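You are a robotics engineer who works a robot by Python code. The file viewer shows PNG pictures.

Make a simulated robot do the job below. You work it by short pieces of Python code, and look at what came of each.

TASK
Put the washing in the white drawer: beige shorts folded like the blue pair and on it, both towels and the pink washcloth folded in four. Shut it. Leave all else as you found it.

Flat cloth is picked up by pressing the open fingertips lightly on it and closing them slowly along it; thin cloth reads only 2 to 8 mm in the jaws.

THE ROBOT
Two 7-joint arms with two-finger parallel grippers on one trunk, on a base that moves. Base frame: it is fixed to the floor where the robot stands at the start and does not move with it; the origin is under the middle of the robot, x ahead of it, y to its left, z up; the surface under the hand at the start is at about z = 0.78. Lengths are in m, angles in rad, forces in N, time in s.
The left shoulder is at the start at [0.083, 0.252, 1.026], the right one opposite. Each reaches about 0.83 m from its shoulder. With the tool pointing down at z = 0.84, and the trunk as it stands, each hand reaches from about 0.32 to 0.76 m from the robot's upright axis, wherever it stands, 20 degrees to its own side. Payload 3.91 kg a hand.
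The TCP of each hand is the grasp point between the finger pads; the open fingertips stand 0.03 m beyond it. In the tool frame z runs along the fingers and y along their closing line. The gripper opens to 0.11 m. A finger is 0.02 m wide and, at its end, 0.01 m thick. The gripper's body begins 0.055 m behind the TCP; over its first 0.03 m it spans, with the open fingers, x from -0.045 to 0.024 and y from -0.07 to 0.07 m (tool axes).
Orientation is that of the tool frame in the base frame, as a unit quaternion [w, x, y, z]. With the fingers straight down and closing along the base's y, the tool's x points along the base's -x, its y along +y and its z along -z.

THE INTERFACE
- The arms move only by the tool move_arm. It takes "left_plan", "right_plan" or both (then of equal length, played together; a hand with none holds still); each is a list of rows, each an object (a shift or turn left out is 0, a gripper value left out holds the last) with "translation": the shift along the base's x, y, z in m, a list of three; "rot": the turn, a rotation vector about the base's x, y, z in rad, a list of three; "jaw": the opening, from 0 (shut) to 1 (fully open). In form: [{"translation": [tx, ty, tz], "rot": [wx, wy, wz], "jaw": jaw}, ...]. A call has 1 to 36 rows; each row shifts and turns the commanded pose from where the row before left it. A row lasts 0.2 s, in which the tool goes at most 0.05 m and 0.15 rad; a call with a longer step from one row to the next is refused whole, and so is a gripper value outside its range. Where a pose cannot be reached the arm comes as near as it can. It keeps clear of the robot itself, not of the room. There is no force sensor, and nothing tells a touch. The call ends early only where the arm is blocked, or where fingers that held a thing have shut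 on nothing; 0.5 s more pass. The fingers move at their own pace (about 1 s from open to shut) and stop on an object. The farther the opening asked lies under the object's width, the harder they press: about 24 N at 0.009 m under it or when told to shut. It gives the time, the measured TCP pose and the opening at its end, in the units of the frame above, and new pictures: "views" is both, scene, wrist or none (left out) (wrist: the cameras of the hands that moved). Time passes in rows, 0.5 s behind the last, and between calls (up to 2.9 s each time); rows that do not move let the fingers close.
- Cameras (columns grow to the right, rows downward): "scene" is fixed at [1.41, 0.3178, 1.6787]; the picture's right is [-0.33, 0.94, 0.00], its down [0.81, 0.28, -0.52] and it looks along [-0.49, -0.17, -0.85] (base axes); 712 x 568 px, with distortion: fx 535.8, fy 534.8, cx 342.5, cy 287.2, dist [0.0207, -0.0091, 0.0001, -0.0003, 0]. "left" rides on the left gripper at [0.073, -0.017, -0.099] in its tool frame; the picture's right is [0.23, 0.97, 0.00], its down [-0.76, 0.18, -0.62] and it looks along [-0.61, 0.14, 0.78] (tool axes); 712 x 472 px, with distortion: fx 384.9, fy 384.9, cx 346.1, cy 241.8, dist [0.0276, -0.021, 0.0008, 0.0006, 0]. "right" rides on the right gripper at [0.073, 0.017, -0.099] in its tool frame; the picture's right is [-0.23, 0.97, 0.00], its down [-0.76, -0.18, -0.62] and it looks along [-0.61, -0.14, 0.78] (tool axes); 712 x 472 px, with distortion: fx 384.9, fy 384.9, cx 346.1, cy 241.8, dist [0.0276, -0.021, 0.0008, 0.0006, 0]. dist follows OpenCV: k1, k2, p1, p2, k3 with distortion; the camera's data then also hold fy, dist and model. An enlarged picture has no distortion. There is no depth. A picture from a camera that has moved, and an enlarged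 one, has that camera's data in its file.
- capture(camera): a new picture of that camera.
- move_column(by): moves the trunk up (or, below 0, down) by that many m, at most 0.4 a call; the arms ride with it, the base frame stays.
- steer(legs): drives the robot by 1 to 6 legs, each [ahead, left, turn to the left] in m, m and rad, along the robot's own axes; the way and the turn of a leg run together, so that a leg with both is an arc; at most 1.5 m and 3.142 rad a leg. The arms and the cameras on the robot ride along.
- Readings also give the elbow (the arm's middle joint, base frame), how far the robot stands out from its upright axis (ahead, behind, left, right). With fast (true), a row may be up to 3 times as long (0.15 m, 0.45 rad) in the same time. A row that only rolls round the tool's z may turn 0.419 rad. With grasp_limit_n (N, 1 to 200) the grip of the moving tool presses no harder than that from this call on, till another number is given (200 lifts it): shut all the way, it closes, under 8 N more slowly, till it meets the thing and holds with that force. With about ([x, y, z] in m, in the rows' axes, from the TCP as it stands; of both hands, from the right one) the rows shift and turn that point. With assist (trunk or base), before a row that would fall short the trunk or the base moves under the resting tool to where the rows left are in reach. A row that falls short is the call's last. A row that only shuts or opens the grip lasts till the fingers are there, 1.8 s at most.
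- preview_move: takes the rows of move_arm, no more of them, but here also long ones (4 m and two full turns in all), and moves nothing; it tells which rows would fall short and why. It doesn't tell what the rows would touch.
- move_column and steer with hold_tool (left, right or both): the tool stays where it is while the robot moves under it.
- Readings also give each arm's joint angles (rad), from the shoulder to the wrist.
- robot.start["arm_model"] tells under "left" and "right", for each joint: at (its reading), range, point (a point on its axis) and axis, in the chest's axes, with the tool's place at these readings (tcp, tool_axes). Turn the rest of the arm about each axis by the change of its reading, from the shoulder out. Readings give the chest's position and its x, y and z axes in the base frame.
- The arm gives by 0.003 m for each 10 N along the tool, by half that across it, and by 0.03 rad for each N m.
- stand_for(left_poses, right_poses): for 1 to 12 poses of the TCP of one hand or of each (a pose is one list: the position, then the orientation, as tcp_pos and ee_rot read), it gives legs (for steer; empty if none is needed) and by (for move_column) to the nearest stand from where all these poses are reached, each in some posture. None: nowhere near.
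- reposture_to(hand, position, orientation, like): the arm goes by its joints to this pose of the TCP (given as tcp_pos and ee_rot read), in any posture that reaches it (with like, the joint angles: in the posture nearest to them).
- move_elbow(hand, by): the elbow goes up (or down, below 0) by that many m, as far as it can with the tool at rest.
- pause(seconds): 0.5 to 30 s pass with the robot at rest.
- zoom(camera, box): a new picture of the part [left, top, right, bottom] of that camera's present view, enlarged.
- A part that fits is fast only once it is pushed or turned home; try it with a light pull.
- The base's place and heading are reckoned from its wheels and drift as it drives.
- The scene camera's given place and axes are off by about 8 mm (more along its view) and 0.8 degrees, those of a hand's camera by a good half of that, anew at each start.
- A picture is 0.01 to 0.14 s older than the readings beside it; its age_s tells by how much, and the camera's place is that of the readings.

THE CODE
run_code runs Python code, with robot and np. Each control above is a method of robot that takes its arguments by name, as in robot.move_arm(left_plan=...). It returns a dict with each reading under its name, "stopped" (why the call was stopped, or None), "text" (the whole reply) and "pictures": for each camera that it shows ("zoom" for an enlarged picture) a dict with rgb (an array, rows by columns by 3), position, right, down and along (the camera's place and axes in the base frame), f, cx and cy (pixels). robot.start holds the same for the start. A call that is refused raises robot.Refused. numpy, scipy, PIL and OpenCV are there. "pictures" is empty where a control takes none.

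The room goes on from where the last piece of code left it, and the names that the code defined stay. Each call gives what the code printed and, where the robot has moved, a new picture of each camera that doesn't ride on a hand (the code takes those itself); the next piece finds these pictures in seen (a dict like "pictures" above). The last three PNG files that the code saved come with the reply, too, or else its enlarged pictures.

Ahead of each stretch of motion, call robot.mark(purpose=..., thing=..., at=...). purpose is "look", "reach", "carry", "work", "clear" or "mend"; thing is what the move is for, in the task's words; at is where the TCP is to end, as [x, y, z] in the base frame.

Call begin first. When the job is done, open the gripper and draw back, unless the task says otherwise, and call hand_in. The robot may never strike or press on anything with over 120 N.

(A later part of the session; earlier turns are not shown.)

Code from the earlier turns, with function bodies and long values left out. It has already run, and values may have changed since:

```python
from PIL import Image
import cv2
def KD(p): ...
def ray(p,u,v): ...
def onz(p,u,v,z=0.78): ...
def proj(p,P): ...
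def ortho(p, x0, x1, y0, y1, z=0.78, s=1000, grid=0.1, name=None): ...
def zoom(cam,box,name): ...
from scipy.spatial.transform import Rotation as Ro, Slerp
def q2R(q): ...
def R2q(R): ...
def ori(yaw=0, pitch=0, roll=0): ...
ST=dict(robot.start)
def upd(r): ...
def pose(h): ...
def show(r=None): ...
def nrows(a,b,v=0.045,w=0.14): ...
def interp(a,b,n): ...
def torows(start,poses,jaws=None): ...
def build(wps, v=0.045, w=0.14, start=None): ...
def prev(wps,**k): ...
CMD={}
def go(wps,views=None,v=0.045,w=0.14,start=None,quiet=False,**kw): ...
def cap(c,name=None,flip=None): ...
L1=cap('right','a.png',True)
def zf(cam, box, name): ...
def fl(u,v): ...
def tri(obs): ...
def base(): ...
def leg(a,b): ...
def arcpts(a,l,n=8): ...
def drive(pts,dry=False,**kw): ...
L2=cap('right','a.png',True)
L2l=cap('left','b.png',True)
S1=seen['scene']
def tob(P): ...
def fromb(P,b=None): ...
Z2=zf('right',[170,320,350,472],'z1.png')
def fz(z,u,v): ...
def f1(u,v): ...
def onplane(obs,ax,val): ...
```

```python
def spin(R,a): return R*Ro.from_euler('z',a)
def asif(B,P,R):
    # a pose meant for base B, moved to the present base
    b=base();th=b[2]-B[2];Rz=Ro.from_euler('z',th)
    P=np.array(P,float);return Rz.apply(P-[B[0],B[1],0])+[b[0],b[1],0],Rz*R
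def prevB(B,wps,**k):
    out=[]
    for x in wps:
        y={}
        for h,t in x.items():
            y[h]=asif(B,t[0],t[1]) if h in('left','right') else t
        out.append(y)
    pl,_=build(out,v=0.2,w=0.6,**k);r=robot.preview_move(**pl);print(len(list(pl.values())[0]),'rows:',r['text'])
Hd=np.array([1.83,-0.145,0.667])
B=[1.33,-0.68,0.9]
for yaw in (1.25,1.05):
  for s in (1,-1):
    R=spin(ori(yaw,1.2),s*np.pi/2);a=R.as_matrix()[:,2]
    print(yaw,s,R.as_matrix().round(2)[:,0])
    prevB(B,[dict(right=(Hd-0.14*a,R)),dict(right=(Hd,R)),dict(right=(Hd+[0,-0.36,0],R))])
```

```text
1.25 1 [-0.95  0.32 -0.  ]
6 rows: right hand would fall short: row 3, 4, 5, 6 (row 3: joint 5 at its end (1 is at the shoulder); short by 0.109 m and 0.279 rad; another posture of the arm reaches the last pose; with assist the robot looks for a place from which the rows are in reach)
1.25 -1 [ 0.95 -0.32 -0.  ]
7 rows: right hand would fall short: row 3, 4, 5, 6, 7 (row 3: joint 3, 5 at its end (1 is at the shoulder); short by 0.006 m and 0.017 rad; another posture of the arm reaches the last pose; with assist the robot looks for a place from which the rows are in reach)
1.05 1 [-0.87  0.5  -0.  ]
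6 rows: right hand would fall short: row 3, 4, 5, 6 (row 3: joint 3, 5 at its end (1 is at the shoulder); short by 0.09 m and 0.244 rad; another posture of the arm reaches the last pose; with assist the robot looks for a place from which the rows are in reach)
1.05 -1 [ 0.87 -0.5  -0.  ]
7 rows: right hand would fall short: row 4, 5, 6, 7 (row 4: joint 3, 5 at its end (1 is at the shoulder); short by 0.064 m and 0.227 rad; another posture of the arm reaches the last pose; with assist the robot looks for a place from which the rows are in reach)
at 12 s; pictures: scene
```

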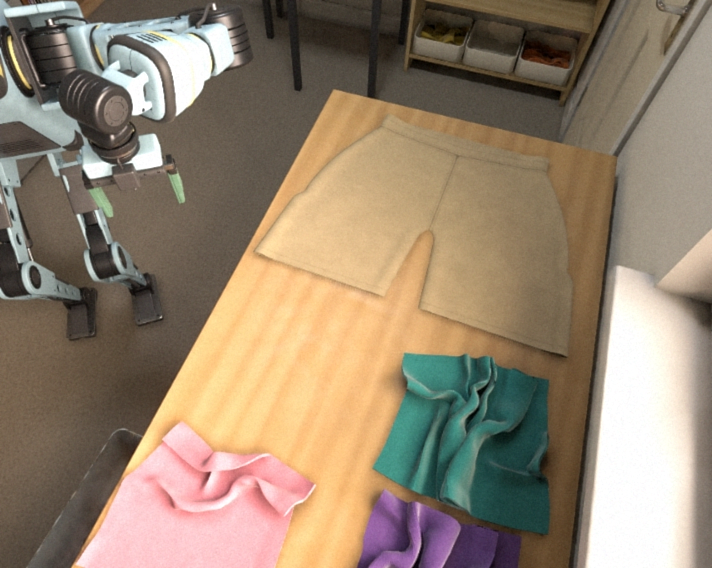

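```python
AM=robot.start['arm_model']
from scipy.optimize import least_squares
def rod(a,t):
    K=np.array([[0,-a[2],a[1]],[a[2],0,-a[0]],[-a[1],a[0],0]]);return np.eye(3)+np.sin(t)*K+(1-np.cos(t))*K@K
_M={h:dict(at=np.array(AM[h]['at']),P=np.array(AM[h]['point']),A=np.array(AM[h]['axis'])/np.linalg.norm(AM[h]['axis'],axis=1)[:,None],tcp=np.array(AM[h]['tcp']),T=Ro.from_matrix(np.array(AM[h]['tool_axes']).T).as_matrix(),rg=np.array(AM[h]['range'])) for h in AM}
def chest(): return np.array(ST['chest position'],float),np.array(ST['chest axes'],float).T
def fk(h,q,C=None,jac=False):
    m=_M[h];c,Rc=chest() if C is None else C
    R=Rc.copy();t=c.copy();pts=[];axs=[]
    for i in range(7):
        pts.append(R@m['P'][i]+t);axs.append(R@m['A'][i])
        Ri=rod(m['A'][i],q[i]-m['at'][i]);t=t+R@(m['P'][i]-Ri@m['P'][i]);R=R@Ri
    p=R@m['tcp']+t
    if jac:
        A=np.array(axs);J=np.vstack([np.cross(A,p-np.array(pts)).T,A.T]);return p,R@m['T'],np.array(pts),J
    return p,R@m['T'],np.array(pts)
for h in('left','right'):
    p,R,pts=fk(h,ST[h+'_joint angles']);print(p,ST[h+'_tcp_pos'],pts.round(3),(Ro.from_matrix(R)*pose(h)[1].inv()).magnitude())
def chestB(B,dz=0):
    c,Rc=chest();b=base();Rz=Ro.from_euler('z',B[2]-b[2]).as_matrix()
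    return Rz@(c-[b[0],b[1],0])+[B[0],B[1],dz],Rz@Rc
def ik(h,P,R,q0,C=None,it=80,center=0.0):
    m=_M[h];q=np.array(q0,float);lo,hi=m['rg'][:,0]+0.03,m['rg'][:,1]-0.03
    for k in range(it):
        p,Rm,pts,J=fk(h,q,C,True)
        e=np.r_[P-p,0.3*(R*Ro.from_matrix(Rm).inv()).as_rotvec()];J[3:]*=0.3
        if np.linalg.norm(e)<2e-4 and (k>10 or not center):break
        free=np.ones(7,bool)
        for _ in range(3):
            Jf=J*free;Pi=Jf.T@np.linalg.inv(Jf@Jf.T+1e-4*np.eye(6));dq=Pi@e
            if center and k<it-15:
                u=(q-(lo+hi)/2)/((hi-lo)/2);dq+=(np.eye(7)-Pi@Jf)@(-center*u**5*free)
            bad=((q+dq<lo)&(q<=lo+1e-6))|((q+dq>hi)&(q>=hi-1e-6))
            if not bad.any():break
            free&=~bad
        dq*=min(1,0.3/max(np.abs(dq).max(),1e-9));q=np.clip(q+dq,lo,hi)
    return q,np.linalg.norm(e),pts
rng=np.random.default_rng(0)
def sols(h,P,R,C,n=40):
    m=_M[h];out=[]
    for i in range(n):
        q,e,pts=ik(h,np.array(P),R,rng.uniform(m['rg'][:,0],m['rg'][:,1]),C,center=0.3)
        if e<2e-3 and not any(np.abs(q-o[0]).max()<0.5 for o in out): out.append((q,pts[3]))
    return out
for s in(1,-1):
    R=spin(ori(1.25,1.2),s*np.pi/2)
    for P in (Hd,Hd+[0,-0.36,0]):
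        print(s,P)
        for q,e in sols('right',P,R,chestB(B)): print('  ',q.round(2),e.round(2))
```

```text
[ 0.95463714 -0.19410463  0.99226342] [0.9548, -0.1941, 0.9922] [[ 0.763 -0.543  1.025]
 [ 0.723 -0.486  1.025]
 [ 0.695 -0.392  1.044]
 [ 0.659 -0.166  1.097]
 [ 0.755 -0.156  1.13 ]
 [ 0.954 -0.194  1.182]
 [ 0.954 -0.194  1.127]] 0.0015872782044197304
[ 1.31124599 -0.56612489  1.2493336 ] [1.3111, -0.5661, 1.2495] [[ 0.971 -0.842  1.025]
 [ 1.011 -0.899  1.025]
 [ 1.091 -0.897  1.085]
 [ 1.267 -0.866  1.238]
 [ 1.261 -0.784  1.3  ]
 [ 1.196 -0.609  1.394]
 [ 1.23  -0.597  1.352]] 0.000951078268255018
1 [ 1.83  -0.145  0.667]
   [ 1.1  -0.37  0.19  1.09 -2.83  0.49 -2.36] [ 1.6  -0.56  0.77]
   [ 1.9   0.22 -2.11  1.09 -0.31 -0.58 -2.51] [ 1.81 -0.56  0.92]
   [ 1.66  0.29 -1.63  1.09  2.83  0.5   0.15] [ 1.81 -0.59  0.86]
   [ 1.26  0.15 -0.8   1.09 -0.08 -0.4   2.25] [ 1.74 -0.62  0.78]
   [ 1.09 -0.2  -0.12  1.09  0.23 -0.44  1.2 ] [ 1.64 -0.59  0.75]
1 [ 1.83  -0.505  0.667]
   [ 0.51  1.14 -0.74  2.13  2.38  0.49  0.08] [ 1.81 -0.95  0.87]
   [ 0.15  0.46  0.02  2.13 -2.45  0.45 -1.87] [ 1.63 -0.95  0.74]
   [ 1.1   1.25 -1.45  2.13  2.24  0.68  0.4 ] [ 1.86 -0.91  0.91]
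   [ 0.22  0.86 -0.29  2.13 -0.21 -0.32  2.46] [ 1.74 -0.97  0.81]
   [-1.    2.2   0.38  2.13  2.24  1.14  0.85] [ 1.91 -0.78  0.99]
   [ 0.22  0.    0.3   2.13  0.93 -0.83  0.7 ] [ 1.53 -0.85  0.71]
   [ 1.62  1.22 -2.05  2.13 -0.93 -0.83 -2.58] [ 1.88 -0.88  0.94]
   [ 1.11  1.26 -1.46  2.13 -0.9  -0.68 -2.74] [ 1.86 -0.91  0.91]
   [-0.95  2.28  0.28  2.13 -0.88 -1.22 -2.23] [ 1.91 -0.75  1.  ]
-1 [ 1.83  -0.145  0.667]
   [ 1.11 -0.13 -0.24  1.09  0.19 -0.42 -1.77] [ 1.65 -0.6   0.75]
   [ 1.53  0.28 -1.38  1.09 -0.27 -0.46 -0.13] [ 1.79 -0.6   0.83]
   [ 1.1  -0.37  0.19  1.09 -2.83  0.49  0.78] [ 1.6  -0.56  0.77]
   [ 1.3   0.18 -0.89  1.09 -0.11 -0.41 -0.76] [ 1.75 -0.62  0.78]
   [ 1.88  0.23 -2.07  1.09  2.83  0.58 -2.54] [ 1.81 -0.56  0.92]
-1 [ 1.83  -0.505  0.667]
   [ 0.16  0.36  0.08  2.13 -2.34  0.53  1.1 ] [ 1.6  -0.93  0.73]
   [ 0.17  0.24  0.15  2.13  0.87 -0.62 -2.2 ] [ 1.58 -0.91  0.72]
   [ 0.27  0.96 -0.4   2.13  2.7   0.36  2.76] [ 1.76 -0.97  0.83]
   [ 1.5   1.24 -1.91  2.13 -0.92 -0.79  0.52] [ 1.88 -0.89  0.93]
   [ 0.68  1.2  -0.95  2.13 -0.83 -0.56  0.22] [ 1.83 -0.94  0.88]
   [ 2.   -0.37  2.54  2.13 -0.1  -1.93  2.08] [ 1.69 -0.47  0.95]
   [-0.99  2.21  0.37  2.13 -0.9  -1.15  0.85] [ 1.91 -0.77  0.99]
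   [ 1.37  1.25 -1.76  2.13  2.23  0.76 -2.66] [ 1.87 -0.89  0.93]
   [ 0.18  0.75 -0.19  2.13  0.11 -0.32 -1.07] [ 1.71 -0.97  0.79]
at 12 s; pictures: none, as the robot has not moved
```

```python
for uv,lat in [((105,262),0.10),((24,282),-0.12),((60,152),0.10)]:
    o,d=ray(S1,*uv);ob=tob(o);db=tob(o+d)-ob;print((ob+db*(lat-ob[1])/db[1]).round(3))
Hd=np.array([1.81,-0.155,0.667])
B=[1.25,-0.68,0.85]
R=spin(ori(1.15,1.35),-np.pi/2);a=R.as_matrix()[:,2]
for dz in (0,-0.1):
  q=[1.53,0.28,-1.38,1.09,-0.27,-0.46,-0.13]
  for P in (Hd-0.12*a,Hd,Hd+[0,-0.18,0],Hd+[0,-0.36,0]):
    q,e,pts=ik('right',P,R,q,chestB(B,dz));print(dz,q.round(2),round(e,4),pts[3].round(2),pts[5].round(2))
print(robot.stand_for(right_poses=[list(Hd)+R2q(R),list(Hd+[0,-0.36,0])+R2q(R)])['text'])
```

```text
[0.104 0.1   0.419]
[ 0.108 -0.12   0.412]
[-0.047  0.1    0.698]
0 [ 1.32  0.54 -1.25  1.56 -0.57 -0.66 -0.01] 0.0001 [ 1.74 -0.73  0.81] [ 1.69 -0.43  0.73]
0 [ 1.44  0.16 -1.12  0.84 -0.88 -0.31  0.22] 0.0 [ 1.68 -0.61  0.81] [ 1.73 -0.32  0.71]
0 [ 1.17  0.71 -1.14  1.61 -0.73 -0.51  0.12] 0.0 [ 1.74 -0.8   0.8 ] [ 1.73 -0.5   0.71]
0 [ 0.73  1.14 -0.95  1.94 -1.16 -0.54  0.56] 0.0 [ 1.74 -0.95  0.87] [ 1.73 -0.68  0.71]
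-0.1 [ 1.53  0.63 -1.32  1.79 -0.26 -0.82 -0.16] 0.0 [ 1.78 -0.72  0.76] [ 1.69 -0.43  0.73]
-0.1 [ 1.62  0.33 -1.31  1.19 -0.29 -0.52 -0.12] 0.0 [ 1.74 -0.63  0.76] [ 1.73 -0.32  0.71]
-0.1 [ 1.41  0.85 -1.27  1.87 -0.36 -0.67 -0.06] 0.0 [ 1.79 -0.8   0.77] [ 1.73 -0.5   0.71]
-0.1 [ 1.04  1.37 -1.14  2.22 -0.8  -0.62  0.39] 0.0 [ 1.77 -0.96  0.85] [ 1.73 -0.68  0.71]
legs: [[0.375, -0.225, 0.0], [0.0, 0.0, 0.262]]
by: -0.2
at 12 s; pictures: scene
```

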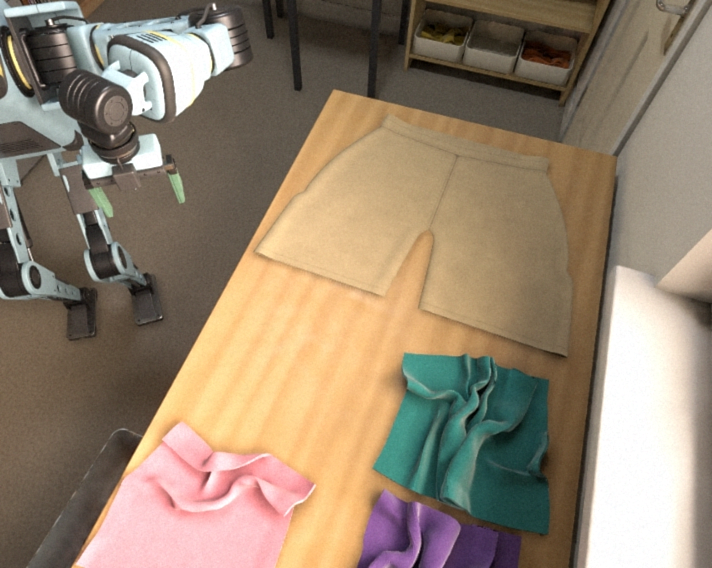

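```python
robot.mark(purpose='reach',thing='white drawer',at=[1.74,-0.31,0.705])
r=drive([[1.25,-0.66,0.85]])
L3=cap('right','a.png',True);L3l=cap('left','b.png',True)
Ppre=Hd-0.17*a
q1,e,pts=ik('right',Ppre,R,[1.45,0.54,-1.35,1.56,-0.57,-0.66,-0.01]);print(q1.round(2),e,Ppre)
q0=np.array(ST['right_joint angles'])
for t in np.linspace(0,1,9):
    p,Rm,pts=fk('right',q0+(q1-q0)*t);print(p.round(2),Rm[:,2].round(2),pts[3].round(2))
```

```text
STOPPED stopped in leg 1: the robot was blocked; the commanded pose is now the measured one
left [ 1.2055 -0.1203  0.9923] z [ 0.01 -0.   -1.  ] y [-0.71  0.7  -0.01] w 0.11 elbow [0.908, -0.1469, 1.0961] q [2.695, 1.199, -1.703, 1.97, -1.251, 1.819, -2.347]
right [ 1.6246 -0.4198  1.2492] z [ 0.55  0.34 -0.76] y [-0.52  0.85  0.  ] w 0.11 elbow [1.6349, -0.7229, 1.2382] q [2.901, 0.452, -1.382, 1.524, -1.621, 1.92, -1.892]
t 20.4 base [1.1529, -0.6848, 0.797] out [0.56, 0.32, 0.62, 0.44] chest [1.1998, -0.6381, 1.0364] [-0.286, 0.229]
[ 1.42  0.63 -1.31  1.49 -0.57 -0.49  0.1 ] 0.00010995978760881665 [ 1.74224297 -0.30640287  0.70423114]
[ 1.62 -0.42  1.25] [ 0.55  0.34 -0.76] [ 1.64 -0.72  1.24]
[ 1.62 -0.35  1.17] [ 0.23  0.48 -0.84] [ 1.66 -0.7   1.19]
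[ 1.6  -0.31  1.11] [-0.1   0.59 -0.8 ] [ 1.69 -0.69  1.14]
[ 1.59 -0.27  1.06] [-0.36  0.69 -0.63] [ 1.7  -0.69  1.08]
[ 1.59 -0.24  1.02] [-0.47  0.79 -0.4 ] [ 1.71 -0.69  1.03]
[ 1.62 -0.22  0.97] [-0.41  0.89 -0.18] [ 1.71 -0.7   0.97]
[ 1.66 -0.22  0.9 ] [-0.2   0.98 -0.05] [ 1.7  -0.72  0.92]
[ 1.71 -0.25  0.81] [ 0.1   0.99 -0.07] [ 1.68 -0.74  0.88]
[ 1.74 -0.31  0.7 ] [ 0.4   0.89 -0.22] [ 1.67 -0.77  0.84]
at 20 s; pictures: scene, a.png, b.png
```

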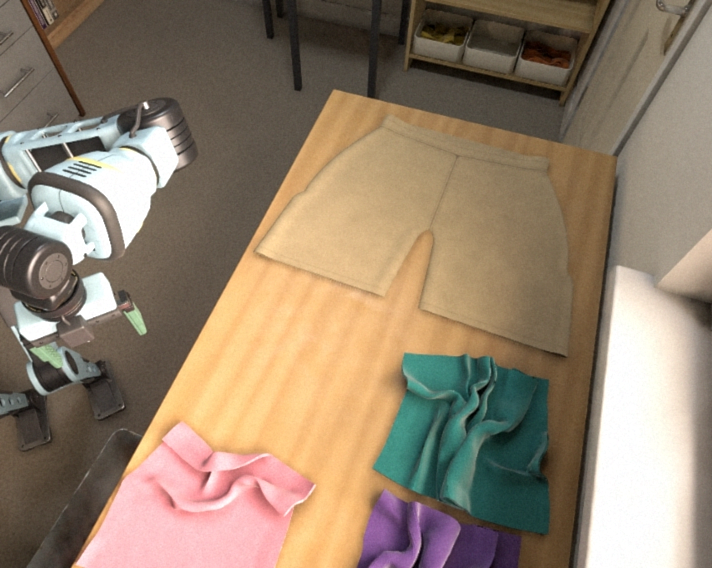

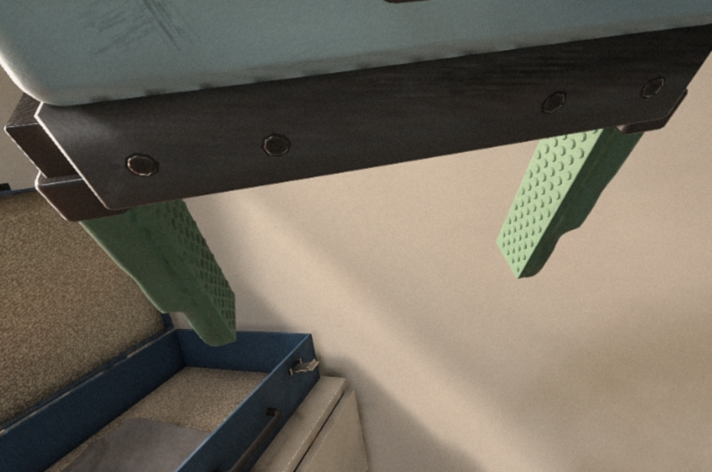

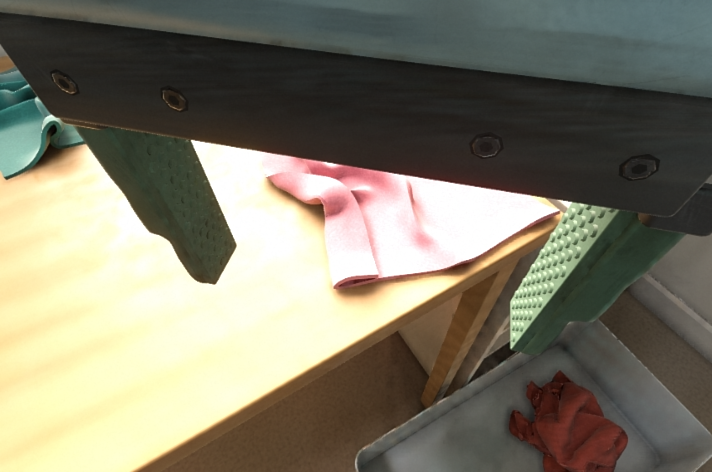

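```python
print('basket corner',tri([(L2l,*fl(413,347)),(L3l,*fl(357,457))]))
print('basket far',tri([(L1,*fl(262,441)),(L3l,*fl(585,316))]))
print('unit far corner',tri([(L3,*fl(354,391)),fz(Z2,451,59)]))
C0=chest()
robot.mark(purpose='reach',thing='white drawer',at=[1.74,-0.31,0.705])
r=upd(robot.move_column(by=-0.12,hold_tool='left'));show(r);print(ST['chest axes'],tob(ST['chest position']))
Hd=np.array([1.80,-0.155,0.667])
R=spin(ori(1.1,1.35),-np.pi/2);a=R.as_matrix()[:,2]
q=[1.53,0.28,-1.38,1.09,-0.27,-0.46,-0.13]
for P in (Hd-0.15*a,Hd,Hd+[0,-0.18,0],Hd+[0,-0.36,0]):
    q,e,pts=ik('right',P,R,q);print(q.round(2),round(e,4),pts[3].round(2),pts[5].round(2))
```

```text
basket corner (array([ 1.22172078, -0.07351595,  0.22465808]), [0.0002, 0.0002])
basket far (array([ 1.85154955, -0.11805131,  0.21535544]), [0.0108, 0.0108])
unit far corner (array([ 2.19139278, -0.09624944,  0.75591381]), [0.0, 0.0])
left [ 1.2047 -0.1199  0.9934] z [ 0.01 -0.   -1.  ] y [-0.71  0.7  -0.01] w 0.11 elbow [0.931, -0.1379, 1.0391] q [2.887, 1.138, -1.588, 1.866, -1.122, 2.009, -2.321]
right [ 1.6233 -0.4192  1.164 ] z [ 0.55  0.34 -0.76] y [-0.52  0.85  0.  ] w 0.11 elbow [1.6529, -0.7099, 1.1489] q [2.96, 0.463, -1.316, 1.585, -1.623, 1.976, -1.847]
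t 22.4 base [1.1533, -0.6847, 0.799] out [0.56, 0.32, 0.61, 0.45] chest [1.2128, -0.6244, 0.9536] [-0.2, 0.314]
[[0.5443, 0.5554, -0.6287], [-0.7142, 0.6999, 0.0], [0.44, 0.449, 0.7777]] [ 8.47112504e-02 -5.86561892e-04  9.53600000e-01]
[ 1.6   0.66 -1.29  1.72 -0.26 -0.71 -0.16] 0.0 [ 1.69 -0.75  0.78] [ 1.65 -0.45  0.74]
[ 1.72  0.2  -1.22  0.83 -0.39 -0.28 -0.09] 0.0 [ 1.63 -0.61  0.78] [ 1.72 -0.32  0.71]
[ 1.5   0.78 -1.21  1.62 -0.36 -0.48 -0.06] 0.0 [ 1.69 -0.8   0.77] [ 1.72 -0.5   0.71]
[ 1.04  1.25 -0.92  1.97 -0.78 -0.39  0.38] 0.0 [ 1.67 -0.96  0.83] [ 1.72 -0.68  0.71]
at 22 s; pictures: scene
```

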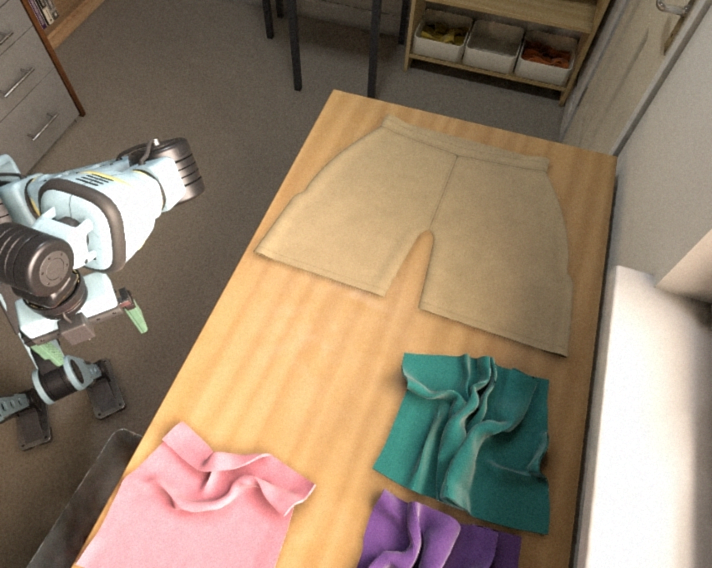

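```python
Ppre=Hd-0.15*a
q1,e,pts=ik('right',Ppre,R,[1.6,0.66,-1.29,1.72,-0.26,-0.71,-0.16]);print(q1.round(2),e,Ppre)
q0=np.array(ST['right_joint angles']);mx=-9
for t in np.linspace(0,1,9):
    p,Rm,pts=fk('right',q0+(q1-q0)*t);print(p.round(2),Rm[:,2].round(2),pts[3].round(2));mx=max(mx,p[1])
if mx<-0.19:
    robot.mark(purpose='reach',thing='white drawer handle',at=Ppre.tolist())
    r=upd(robot.reposture_to(hand='right',position=Ppre.tolist(),orientation=R2q(R),like=q1.tolist()));show(r)
    L4=cap('right','a.png')
```

```text
[ 1.6   0.66 -1.29  1.72 -0.26 -0.71 -0.16] 1.1248123246134232e-05 [ 1.73361235 -0.28543578  0.699851  ]
[ 1.62 -0.42  1.16] [ 0.55  0.34 -0.76] [ 1.65 -0.71  1.15]
[ 1.6  -0.36  1.09] [ 0.19  0.5  -0.85] [ 1.68 -0.7   1.11]
[ 1.56 -0.31  1.04] [-0.2   0.59 -0.78] [ 1.7  -0.69  1.06]
[ 1.54 -0.28  1.01] [-0.49  0.67 -0.56] [ 1.71 -0.68  1.01]
[ 1.54 -0.25  0.99] [-0.6   0.76 -0.25] [ 1.72 -0.68  0.96]
[ 1.57 -0.23  0.97] [-0.49  0.87  0.01] [ 1.72 -0.69  0.91]
[ 1.63 -0.22  0.91] [-0.21  0.97  0.13] [ 1.72 -0.71  0.86]
[ 1.69 -0.24  0.82] [0.14 0.99 0.04] [ 1.71 -0.73  0.82]
[ 1.73 -0.29  0.7 ] [ 0.44  0.87 -0.22] [ 1.69 -0.75  0.78]
left [ 1.2047 -0.1197  0.9925] z [ 0.01 -0.   -1.  ] y [-0.71  0.7  -0.01] w 0.11 elbow [0.931, -0.1379, 1.0391] q [2.885, 1.138, -1.588, 1.866, -1.122, 2.009, -2.321]
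right [ 1.7339 -0.2851  0.6996] z [ 0.44  0.87 -0.22] y [-0.1  -0.19 -0.98] w 0.11 elbow [1.6888, -0.7559, 0.7692] q [1.564, 0.653, -1.243, 1.717, -0.248, -0.693, -0.201]
t 26.9 base [1.1534, -0.6846, 0.799] out [0.74, 0.32, 0.61, 0.51] chest [1.2129, -0.6242, 0.9534] [-0.2, 0.314]
at 27 s; pictures: scene, a.png
```

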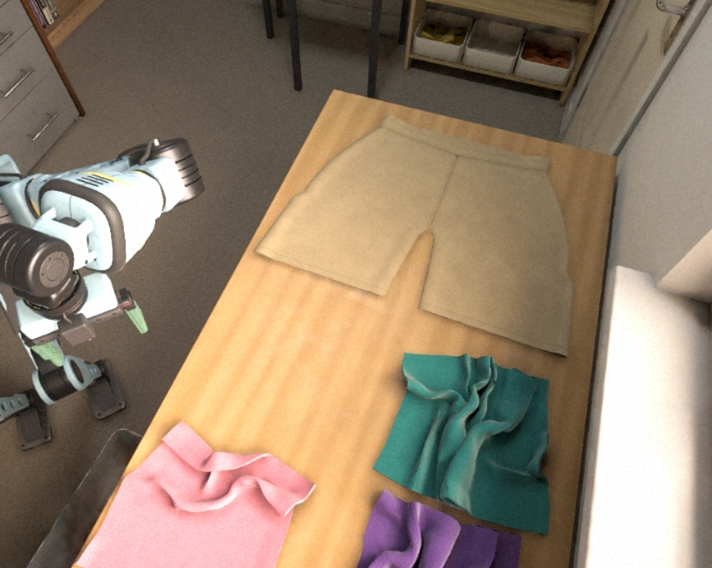

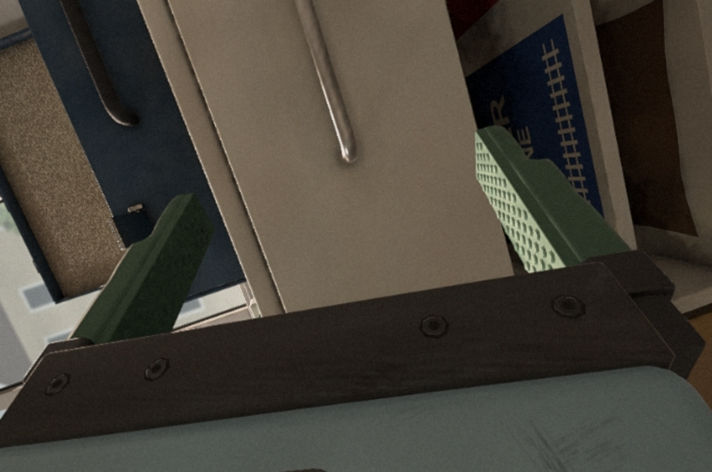

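```python
def yz(obs):
    A=[];b=[]
    for ob in obs:
        o,d=ray(*ob);n=np.array([d[2],-d[1]]);n/=np.linalg.norm(n);A.append(n);b.append(n@o[1:])
    X=np.linalg.lstsq(np.array(A),np.array(b),rcond=None)[0];return X.round(4),(np.array(A)@X-b).round(4)
Z4=zoom('right',[200,0,560,240],'z1.png')
print(L4['position'])
print('bar',yz([(L4,345,145),(L4,305,5),fz(Z2,401,328),fz(Z2,326,470),(L1,*fl(*f1(190,80)))]))
print('top',yz([(L4,286,310),(L4,178,20),fz(Z2,451,59),fz(Z2,140,474),(L3,*fl(354,391))]))
print('bottom',yz([(L4,512,270),(L4,448,10),fz(Z2,491,247),fz(Z2,380,468)]))
for y in (-0.13,-0.14,-0.15): print(onplane((L4,348,155),1,y),onplane((L4,305,5),1,y))
for y in (-0.1,-0.11): print(onplane((L4,286,310),1,y),onplane((L4,178,20),1,y),onplane((L4,512,270),1,y),onplane((L4,448,10),1,y))
```

```text
[ 1.7537 -0.4083  0.7039]
bar (array([-0.1465,  0.6757]), array([ 0.0008, -0.0007,  0.0016, -0.0018,  0.0002]))
top (array([-0.0983,  0.7596]), array([-0.0008,  0.0007, -0.0011,  0.0016, -0.0005]))
bottom (array([-0.1158,  0.5742]), array([-0.0006,  0.0006,  0.0011, -0.0011]))
[ 1.76110746 -0.13        0.67488294] [ 1.86127962 -0.13        0.67320487]
[ 1.76084129 -0.14        0.67592559] [ 1.85741402 -0.14        0.67430783]
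[ 1.76057512 -0.15        0.67696825] [ 1.85354842 -0.15        0.67541078]
[ 1.65767072 -0.1         0.75850981] [ 1.8875847  -0.1         0.76005503] [ 1.62858637 -0.1         0.56642337] [ 1.84083449 -0.1         0.56789809]
[ 1.66078552 -0.11        0.75673849] [ 1.88324202 -0.11        0.75823359] [ 1.63264454 -0.11        0.57088255] [ 1.8380082  -0.11        0.57230944]
at 27 s; pictures: z1.png
```

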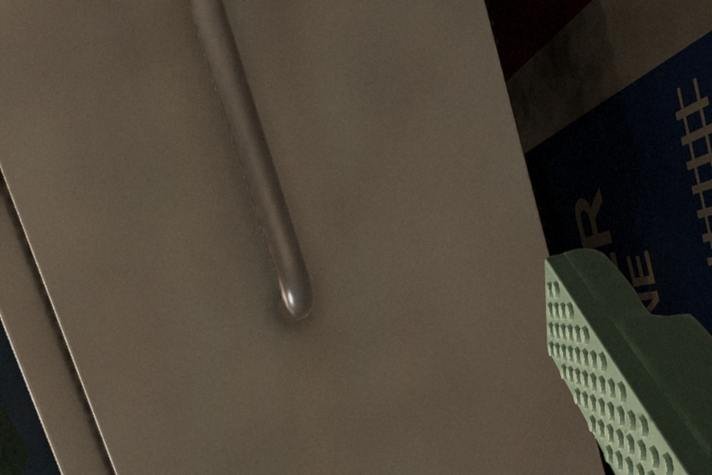

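```python
Hd=np.array([1.805,-0.151,0.677])
robot.mark(purpose='reach',thing='white drawer handle',at=Hd.tolist())
r=go([dict(right=(Hd-0.04*a,R,0.4)),dict(right=(Hd,R),v=0.02),dict(right=(Hd,R,0.0))],views='wrist')
L5=r['pictures']['right'];Image.fromarray(L5['rgb']).save('a.png')
```

```text
left [ 1.2055 -0.1191  0.9923] z [ 0.01 -0.   -1.  ] y [-0.71  0.7  -0.01] w 0.11 elbow [0.931, -0.1379, 1.0391] q [2.887, 1.138, -1.588, 1.866, -1.122, 2.009, -2.321]
right [ 1.805  -0.152   0.6718] z [ 0.44  0.87 -0.23] y [-0.1  -0.21 -0.97] w 0.0122 elbow [1.6349, -0.6059, 0.784] q [1.728, 0.192, -1.194, 0.815, -0.29, -0.269, -0.213]
t 29.0 base [1.1533, -0.6847, 0.799] out [0.87, 0.32, 0.61, 0.37] chest [1.2134, -0.6237, 0.9529] [-0.2, 0.314]
at 29 s; pictures: scene, a.png
```

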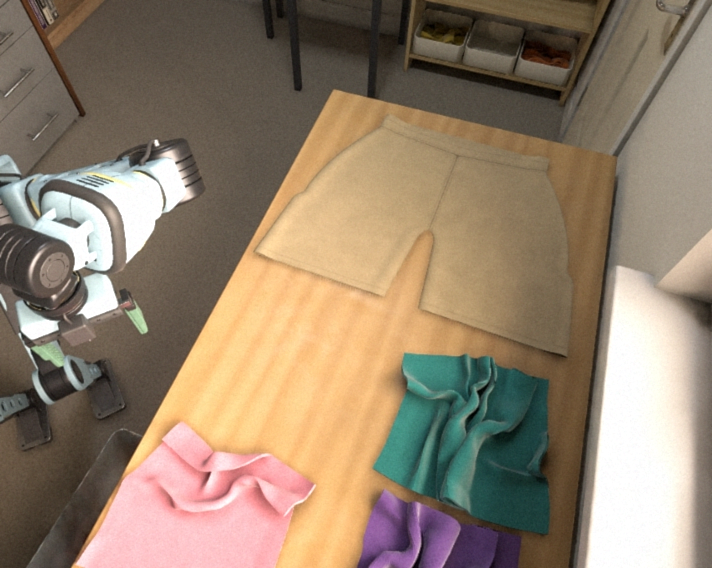

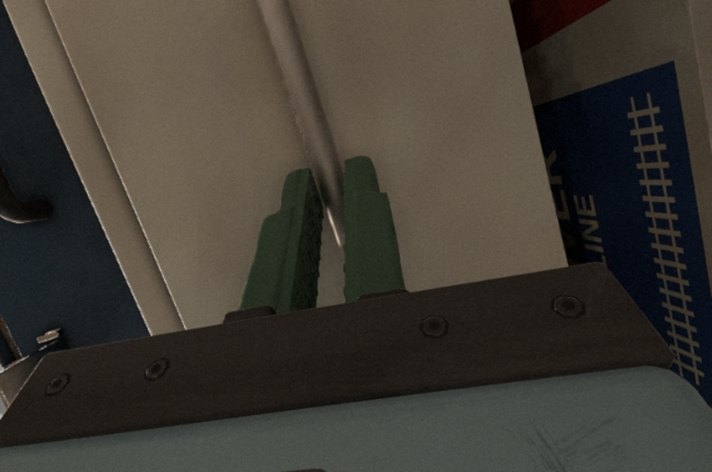

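```python
robot.mark(purpose='work',thing='white drawer',at=[1.805,-0.35,0.671])
r=go([dict(right=([1.805,-0.171,0.671],R),v=0.011),dict(right=([1.805,-0.351,0.671],R),v=0.03)],start={'right':CMD['right']},views='wrist')
L6=r['pictures']['right'];Image.fromarray(L6['rgb']).save('a.png')
cap('left','b.png',True);
```

```text
STOPPED stopped in row 4 (right hand): the held thing left the tool; the commanded pose is now the measured one
left [ 1.2045 -0.1195  0.9922] z [ 0.01 -0.   -1.  ] y [-0.71  0.7  -0.01] w 0.11 elbow [0.931, -0.1381, 1.038] q [2.887, 1.138, -1.588, 1.864, -1.122, 2.009, -2.321]
right [ 1.8046 -0.2003  0.6715] z [ 0.44  0.87 -0.22] y [-0.1  -0.2  -0.98] w 0.0 elbow [1.664, -0.663, 0.7719] q [1.665, 0.38, -1.215, 1.112, -0.279, -0.367, -0.192]
t 30.2 base [1.1533, -0.6846, 0.799] out [0.84, 0.32, 0.61, 0.43] chest [1.2129, -0.6237, 0.9526] [-0.2, 0.315]
at 30 s; pictures: scene, a.png, b.png
```

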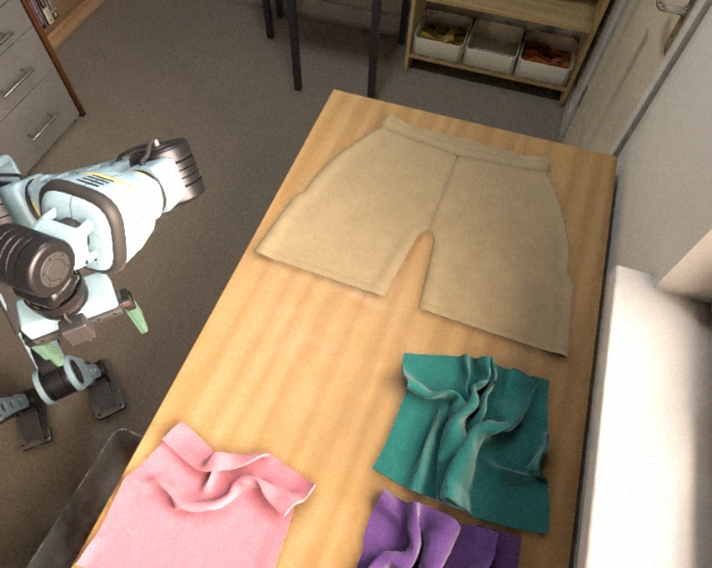

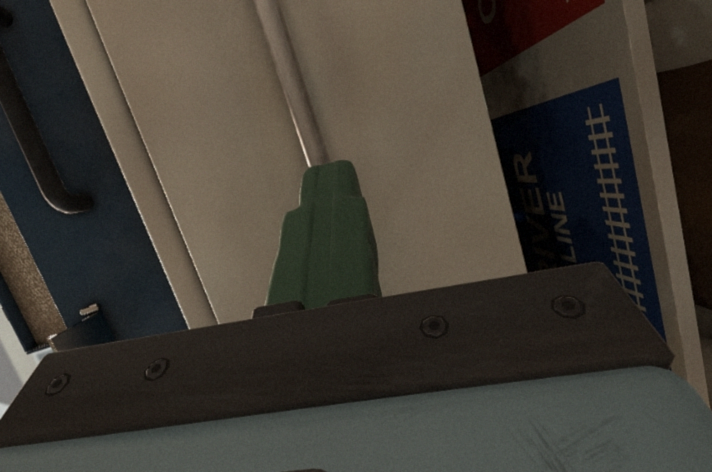

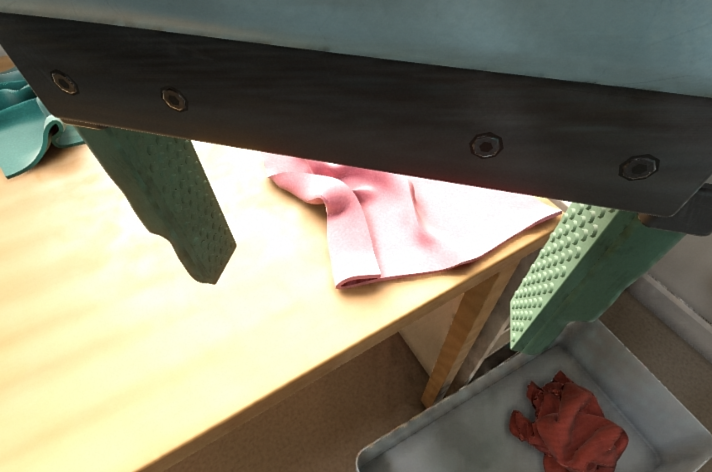

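```python
def side(p,y,z0=0.52,z1=0.82,x0=1.6,x1=2.05,s=1500):
    H=int((z1-z0)*s);W=int((x1-x0)*s)
    Z,X=np.meshgrid(z1-np.arange(H)/s,x0+np.arange(W)/s,indexing='ij')
    uv=proj(p,np.stack([X.ravel(),np.full(X.size,y),Z.ravel()],1)).astype(np.float32)
    im=cv2.remap(np.ascontiguousarray(p['rgb']),uv[:,0].reshape(H,W),uv[:,1].reshape(H,W),cv2.INTER_CUBIC)
    im=np.clip(im*1.6,0,255).astype(np.uint8)
    for z in np.arange(z0,z1,0.02):
        r=int(round((z1-z)*s));cv2.line(im,(0,r),(12,r),(0,255,255),1);cv2.putText(im,f'{z:.2f}',(14,r+4),0,0.4,(0,255,255),1)
    return im
Image.fromarray(np.hstack([side(p,-0.10,x0=1.72,x1=1.98,s=1800) for p in (L4,L5,L6)])).save('a.png')
print('top',yz([(L4,286,310),(L4,178,20),(L5,185,325),(L5,52,15),(L6,216,320),(L6,92,15)]))
print('bot',yz([(L4,512,270),(L4,448,10),(L5,565,262),(L5,512,10),(L6,526,270),(L6,464,10)]))
print('bar',yz([(L4,345,145),(L4,305,5),(L5,276,5),(L5,320,150),(L6,267,5),(L6,316,155)]))
for p in (L4,L5,L6): print(p['position'],p['age_s'])
```

```text
top (array([-0.0725,  0.7644]), array([-0.0011,  0.0006, -0.0015,  0.    ,  0.0004,  0.0015]))
bot (array([-0.0837,  0.5598]), array([-0.0005,  0.0009,  0.0001,  0.0001, -0.001 ,  0.0005]))
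bar (array([-0.0839,  0.6685]), array([ 0.0015, -0.0004, -0.0018, -0.001 ,  0.0012,  0.0005]))
[ 1.7537 -0.4083  0.7039] 0.036
[ 1.8248 -0.2749  0.6782] 0.048
[ 1.8244 -0.3233  0.6765] 0.05
at 30 s; pictures: a.png
```

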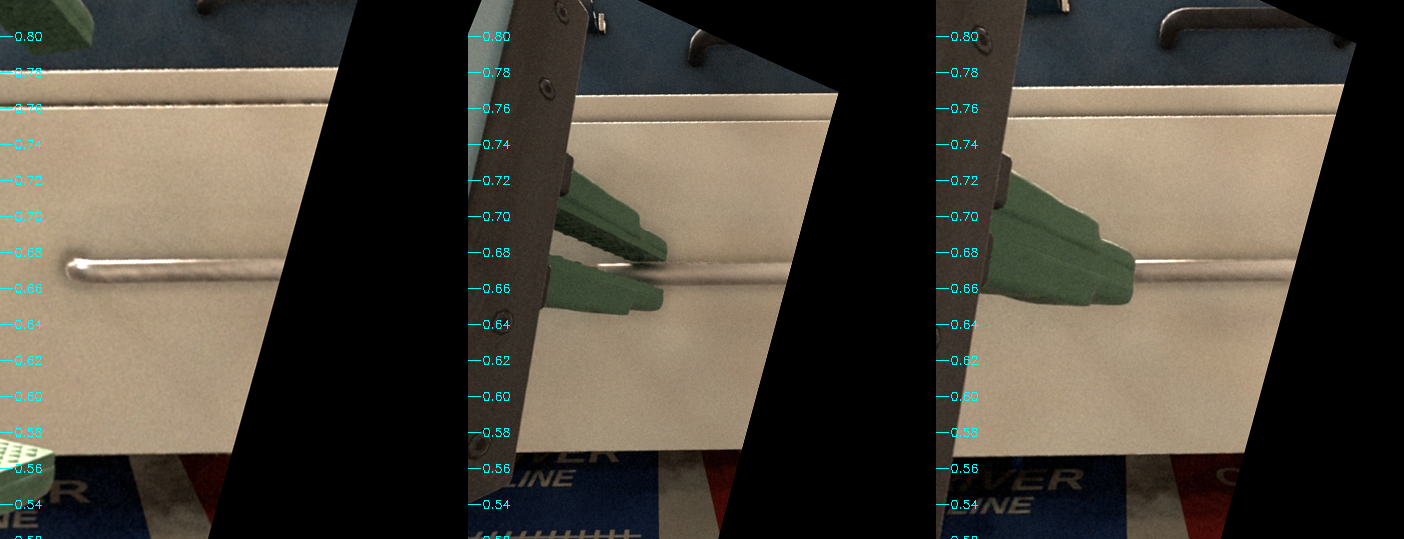

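```python
Hd=np.array([1.805,-0.121,0.6685])
robot.mark(purpose='mend',thing='white drawer handle',at=Hd.tolist())
r=go([dict(right=([1.80,-0.185,0.671],R,0.33),n=2),dict(right=(Hd,R),v=0.018),dict(right=(Hd,R,0.0))],views='wrist')
L7=r['pictures']['right'];Image.fromarray(L7['rgb']).save('a.png')
```

```text
left [ 1.2054 -0.1188  0.9917] z [ 0.01 -0.   -1.  ] y [-0.71  0.7  -0.01] w 0.11 elbow [0.931, -0.1381, 1.038] q [2.887, 1.138, -1.588, 1.864, -1.122, 2.011, -2.321]
right [ 1.8037 -0.1217  0.6642] z [ 0.44  0.87 -0.22] y [-0.09 -0.2  -0.98] w 0.014 elbow [1.589, -0.5548, 0.7901] q [1.731, -0.023, -0.915, 0.463, -0.656, -0.084, -0.138]
t 32.4 base [1.1533, -0.6846, 0.799] out [0.89, 0.32, 0.61, 0.32] chest [1.2136, -0.6231, 0.9523] [-0.2, 0.315]
at 32 s; pictures: scene, a.png
```

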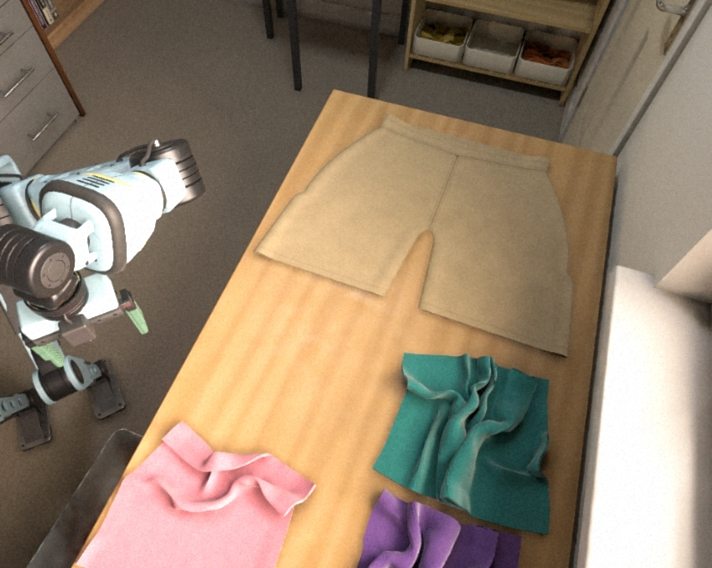

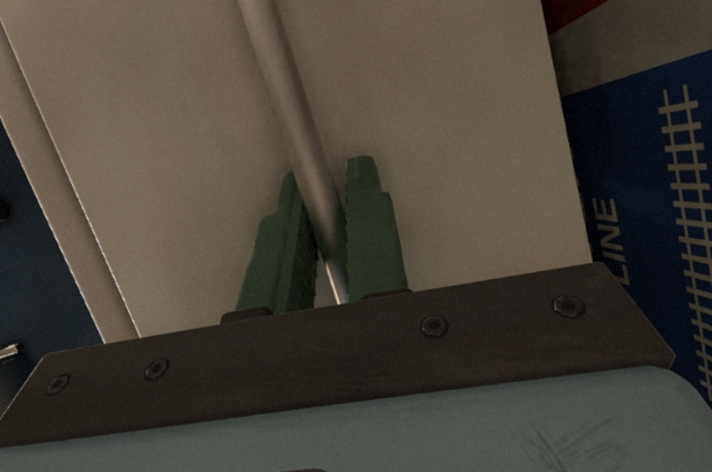

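```python
robot.mark(purpose='work',thing='white drawer',at=[1.804,-0.34,0.665])
r=go([dict(right=([1.804,-0.141,0.665],R),v=0.007),dict(right=([1.804,-0.34,0.665],R),v=0.023)],start={'right':CMD['right']},views='wrist')
L8=r['pictures']['right'];Image.fromarray(L8['rgb']).save('a.png')
cap('left','b.png',True);
```

```text
left [ 1.2049 -0.1189  0.9916] z [ 0.01 -0.   -1.  ] y [-0.71  0.7  -0.01] w 0.11 elbow [0.9309, -0.138, 1.0391] q [2.885, 1.138, -1.588, 1.866, -1.122, 2.009, -2.321]
right [ 1.8021 -0.3321  0.6692] z [ 0.44  0.88 -0.2 ] y [-0.08 -0.18 -0.98] w 0.0136 elbow [1.688, -0.8011, 0.764] q [1.457, 0.764, -1.138, 1.607, -0.372, -0.44, -0.119]
t 35.2 base [1.1533, -0.6847, 0.799] out [0.74, 0.32, 0.61, 0.54] chest [1.2129, -0.6235, 0.9529] [-0.2, 0.315]
at 35 s; pictures: scene, a.png, b.png
```

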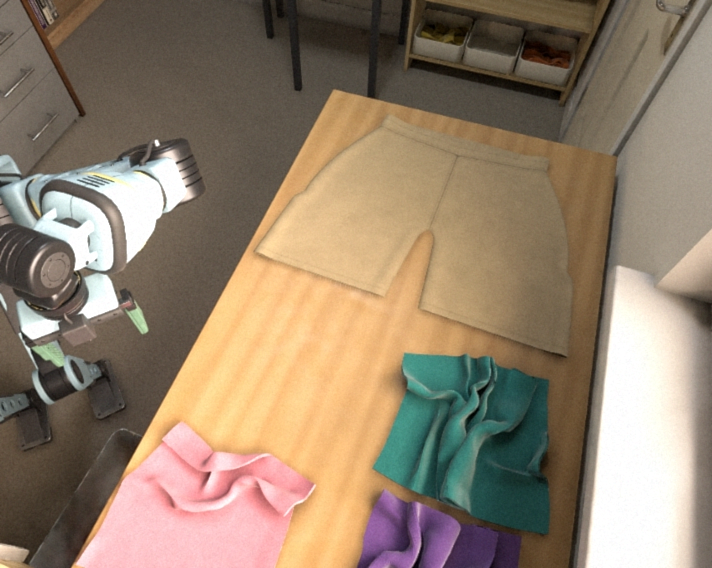

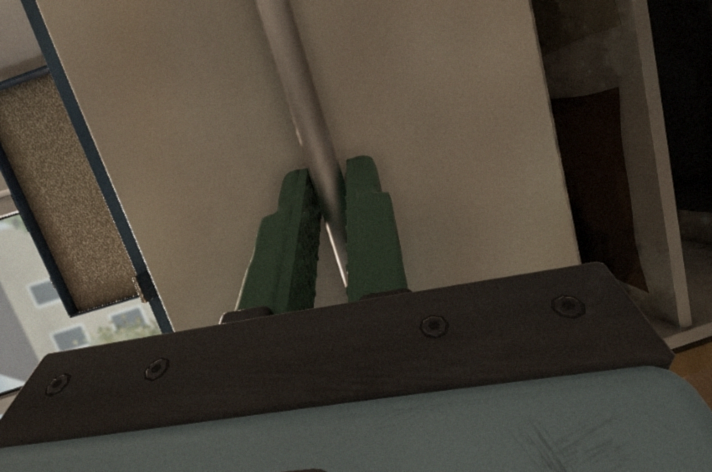

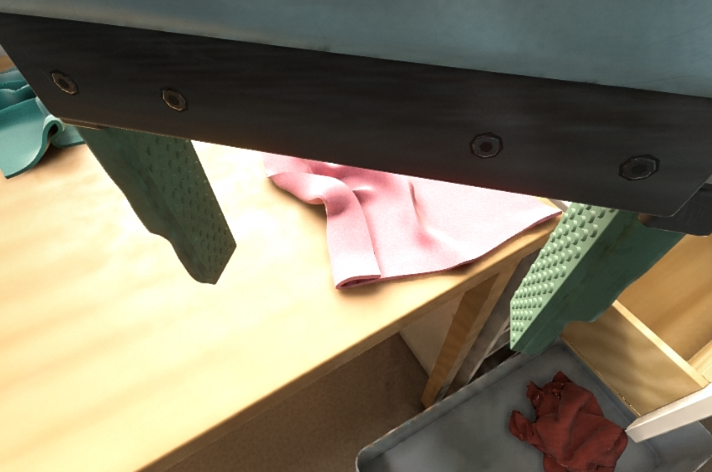

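```python
robot.mark(purpose='work',thing='white drawer',at=[1.804,-0.49,0.667])
r=go([dict(right=([1.804,-0.49,0.667],R),v=0.019)],start={'right':CMD['right']},views='wrist')
L9=r['pictures']['right'];Image.fromarray(L9['rgb']).save('a.png')
L9l=cap('left','b.png',True);
```

```text
STOPPED stopped in row 6 (right hand): the held thing left the tool; the commanded pose is now the measured one
left [ 1.205  -0.12    0.9921] z [ 0.01 -0.   -1.  ] y [-0.71  0.71 -0.01] w 0.11 elbow [0.9309, -0.138, 1.0391] q [2.885, 1.138, -1.588, 1.866, -1.122, 2.009, -2.321]
right [ 1.8041 -0.4343  0.667 ] z [ 0.44  0.87 -0.22] y [-0.1  -0.2  -0.98] w 0.0 elbow [1.6801, -0.896, 0.785] q [1.248, 1.026, -1.012, 1.84, -0.454, -0.415, -0.005]
t 36.6 base [1.1533, -0.6848, 0.799] out [0.67, 0.32, 0.61, 0.6] chest [1.2128, -0.6244, 0.9529] [-0.2, 0.315]
at 37 s; pictures: scene, a.png, b.png
```

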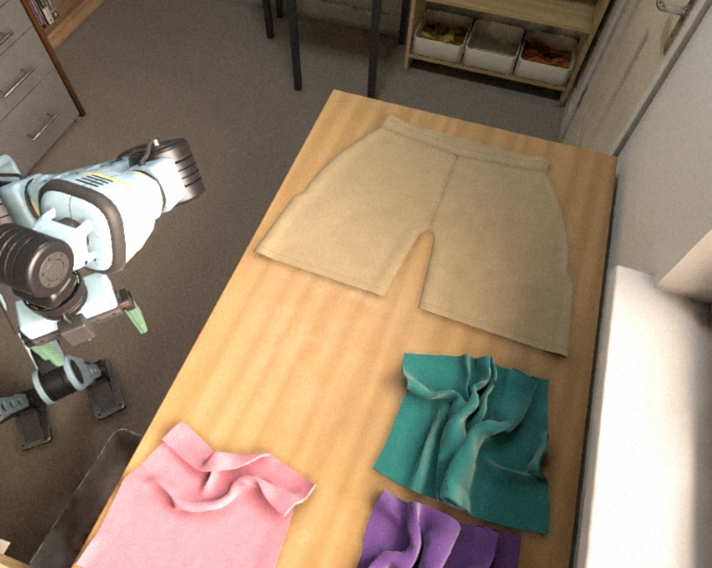

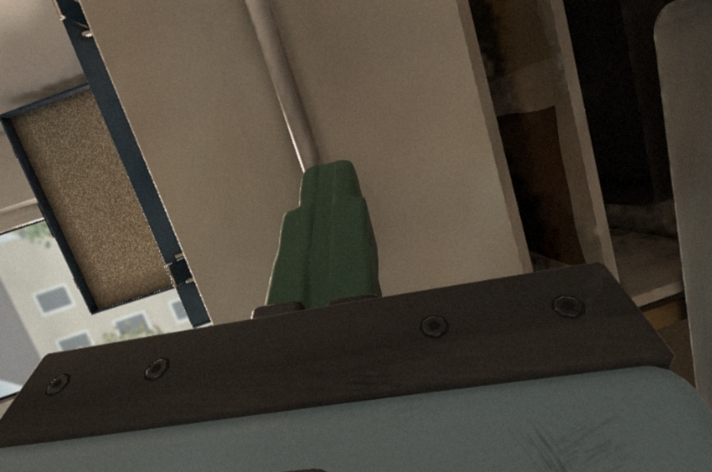

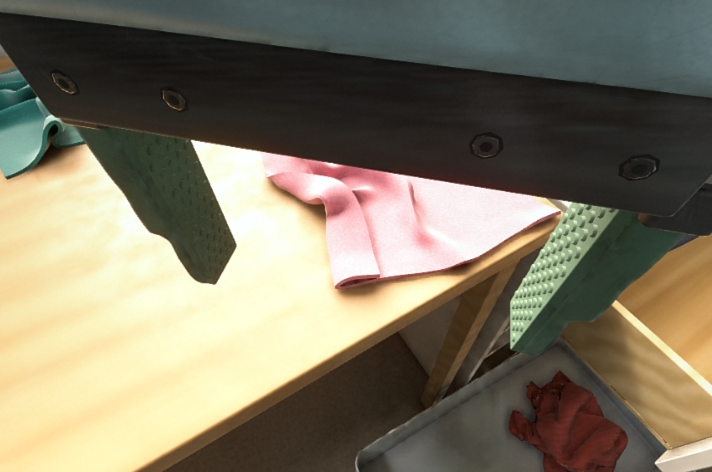

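```python
for p in (L8,L9):
    pass
def fronty(p,top,bot):
    for y in np.arange(-0.26,-0.40,-0.001):
        h=onplane((p,*top),1,y)[2]-onplane((p,*bot),1,y)[2]
        if h<0.2045: return round(y,3)
print(fronty(L8,(70,90),(556,130)),fronty(L9,(140,160),(497,150)))
p0,_=pose('right')
wp=[dict(right=(p0+[-0.01,-0.015,0.14],R,1.0)),dict(right=([1.68,-0.30,1.04],ori(0.45,0.0)))]
prev(wp)
q0=np.array(ST['right_joint angles'])
qa,e,_=ik('right',p0+[-0.01,-0.015,0.14],R,q0);print(qa.round(2))
q1,e,pts=ik('right',np.array([1.68,-0.30,1.04]),ori(0.45,0),[2.4,0.6,-1.4,1.6,-1.3,1.7,-1.8],center=0.2);print(q1.round(2),e,pts[3])
for t in np.linspace(0,1,9):
    p,Rm,pts=fk('right',qa+(q1-qa)*t);print(p.round(2),Rm[:,2].round(2),pts[3].round(2))
```

```text
-0.274 -0.322
22 rows: every row is in reach
[ 1.63  1.24 -1.16  2.12  0.08 -0.56 -0.26]
[ 2.76  0.03 -1.63  0.55 -1.26  1.98 -2.23] 2.4025369829413212e-05 [ 1.59413464 -0.56661934  1.10024398]
[ 1.79 -0.45  0.81] [ 0.44  0.87 -0.22] [ 1.7  -0.92  0.87]
[ 1.78 -0.38  0.86] [ 0.22  0.98 -0.03] [ 1.72 -0.87  0.87]
[ 1.76 -0.32  0.89] [-0.05  1.    0.04] [ 1.73 -0.82  0.88]
[ 1.72 -0.28  0.92] [-0.31  0.95 -0.02] [ 1.73 -0.76  0.9 ]
[ 1.69 -0.25  0.92] [-0.5   0.84 -0.22] [ 1.73 -0.71  0.93]
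[ 1.67 -0.23  0.93] [-0.54  0.68 -0.49] [ 1.71 -0.66  0.97]
[ 1.67 -0.24  0.94] [-0.44  0.48 -0.76] [ 1.68 -0.62  1.01]
[ 1.68 -0.26  0.98] [-0.23  0.25 -0.94] [ 1.64 -0.59  1.06]
[ 1.68 -0.3   1.04] [ 0.  0. -1.] [ 1.59 -0.57  1.1 ]
at 37 s; pictures: scene
```

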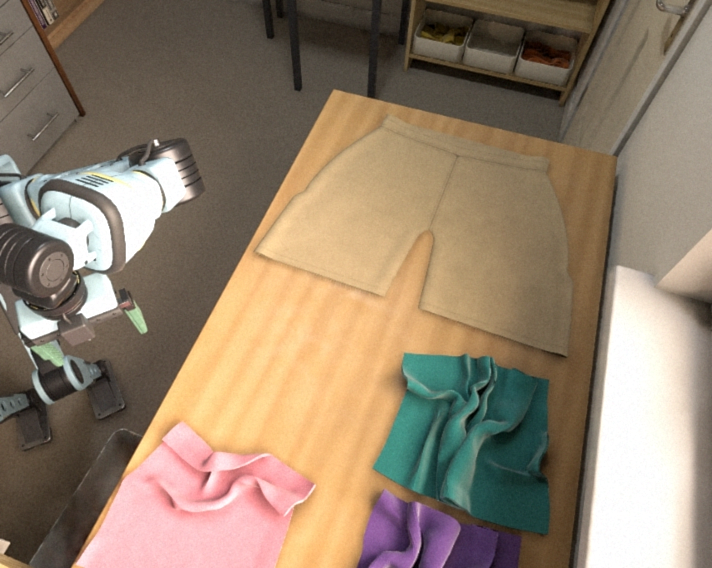

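```python
Pl=np.array([1.64,-0.32,0.99]);Rl=ori(0.45,0)
robot.mark(purpose='look',thing='blue pair in the white drawer',at=Pl.tolist())
r=go([dict(right=(p0+[-0.02,-0.01,0.15],R,1.0))],quiet=True)
q1,e,pts=ik('right',Pl,Rl,[2.5,0.3,-1.5,1.2,-1.3,1.8,-2.0],center=0.2);print(q1.round(2),e)
r=upd(robot.reposture_to(hand='right',position=Pl.tolist(),orientation=R2q(Rl),like=q1.tolist()));show(r)
D1=cap('right','a.png',True)
ortho(D1,1.5,2.25,-0.45,0.15,z=0.60,s=1100,name='o.png');
```

```text
[ 2.69  0.24 -1.55  1.1  -1.24  1.87 -1.89] 7.354908362221562e-05
left [ 1.2048 -0.1199  0.9922] z [ 0.01 -0.   -1.  ] y [-0.71  0.7  -0.01] w 0.11 elbow [0.9309, -0.138, 1.0391] q [2.887, 1.138, -1.588, 1.866, -1.122, 2.009, -2.321]
right [ 1.6398 -0.3196  0.9896] z [ 0.  0. -1.] y [-0.43  0.9   0.  ] w 0.11 elbow [1.6489, -0.612, 1.0821] q [2.695, 0.244, -1.566, 1.096, -1.23, 1.862, -1.892]
t 42.0 base [1.1534, -0.6846, 0.799] out [0.66, 0.32, 0.61, 0.37] chest [1.2129, -0.6242, 0.9529] [-0.2, 0.315]
at 42 s; pictures: scene, a.png, o.png
```

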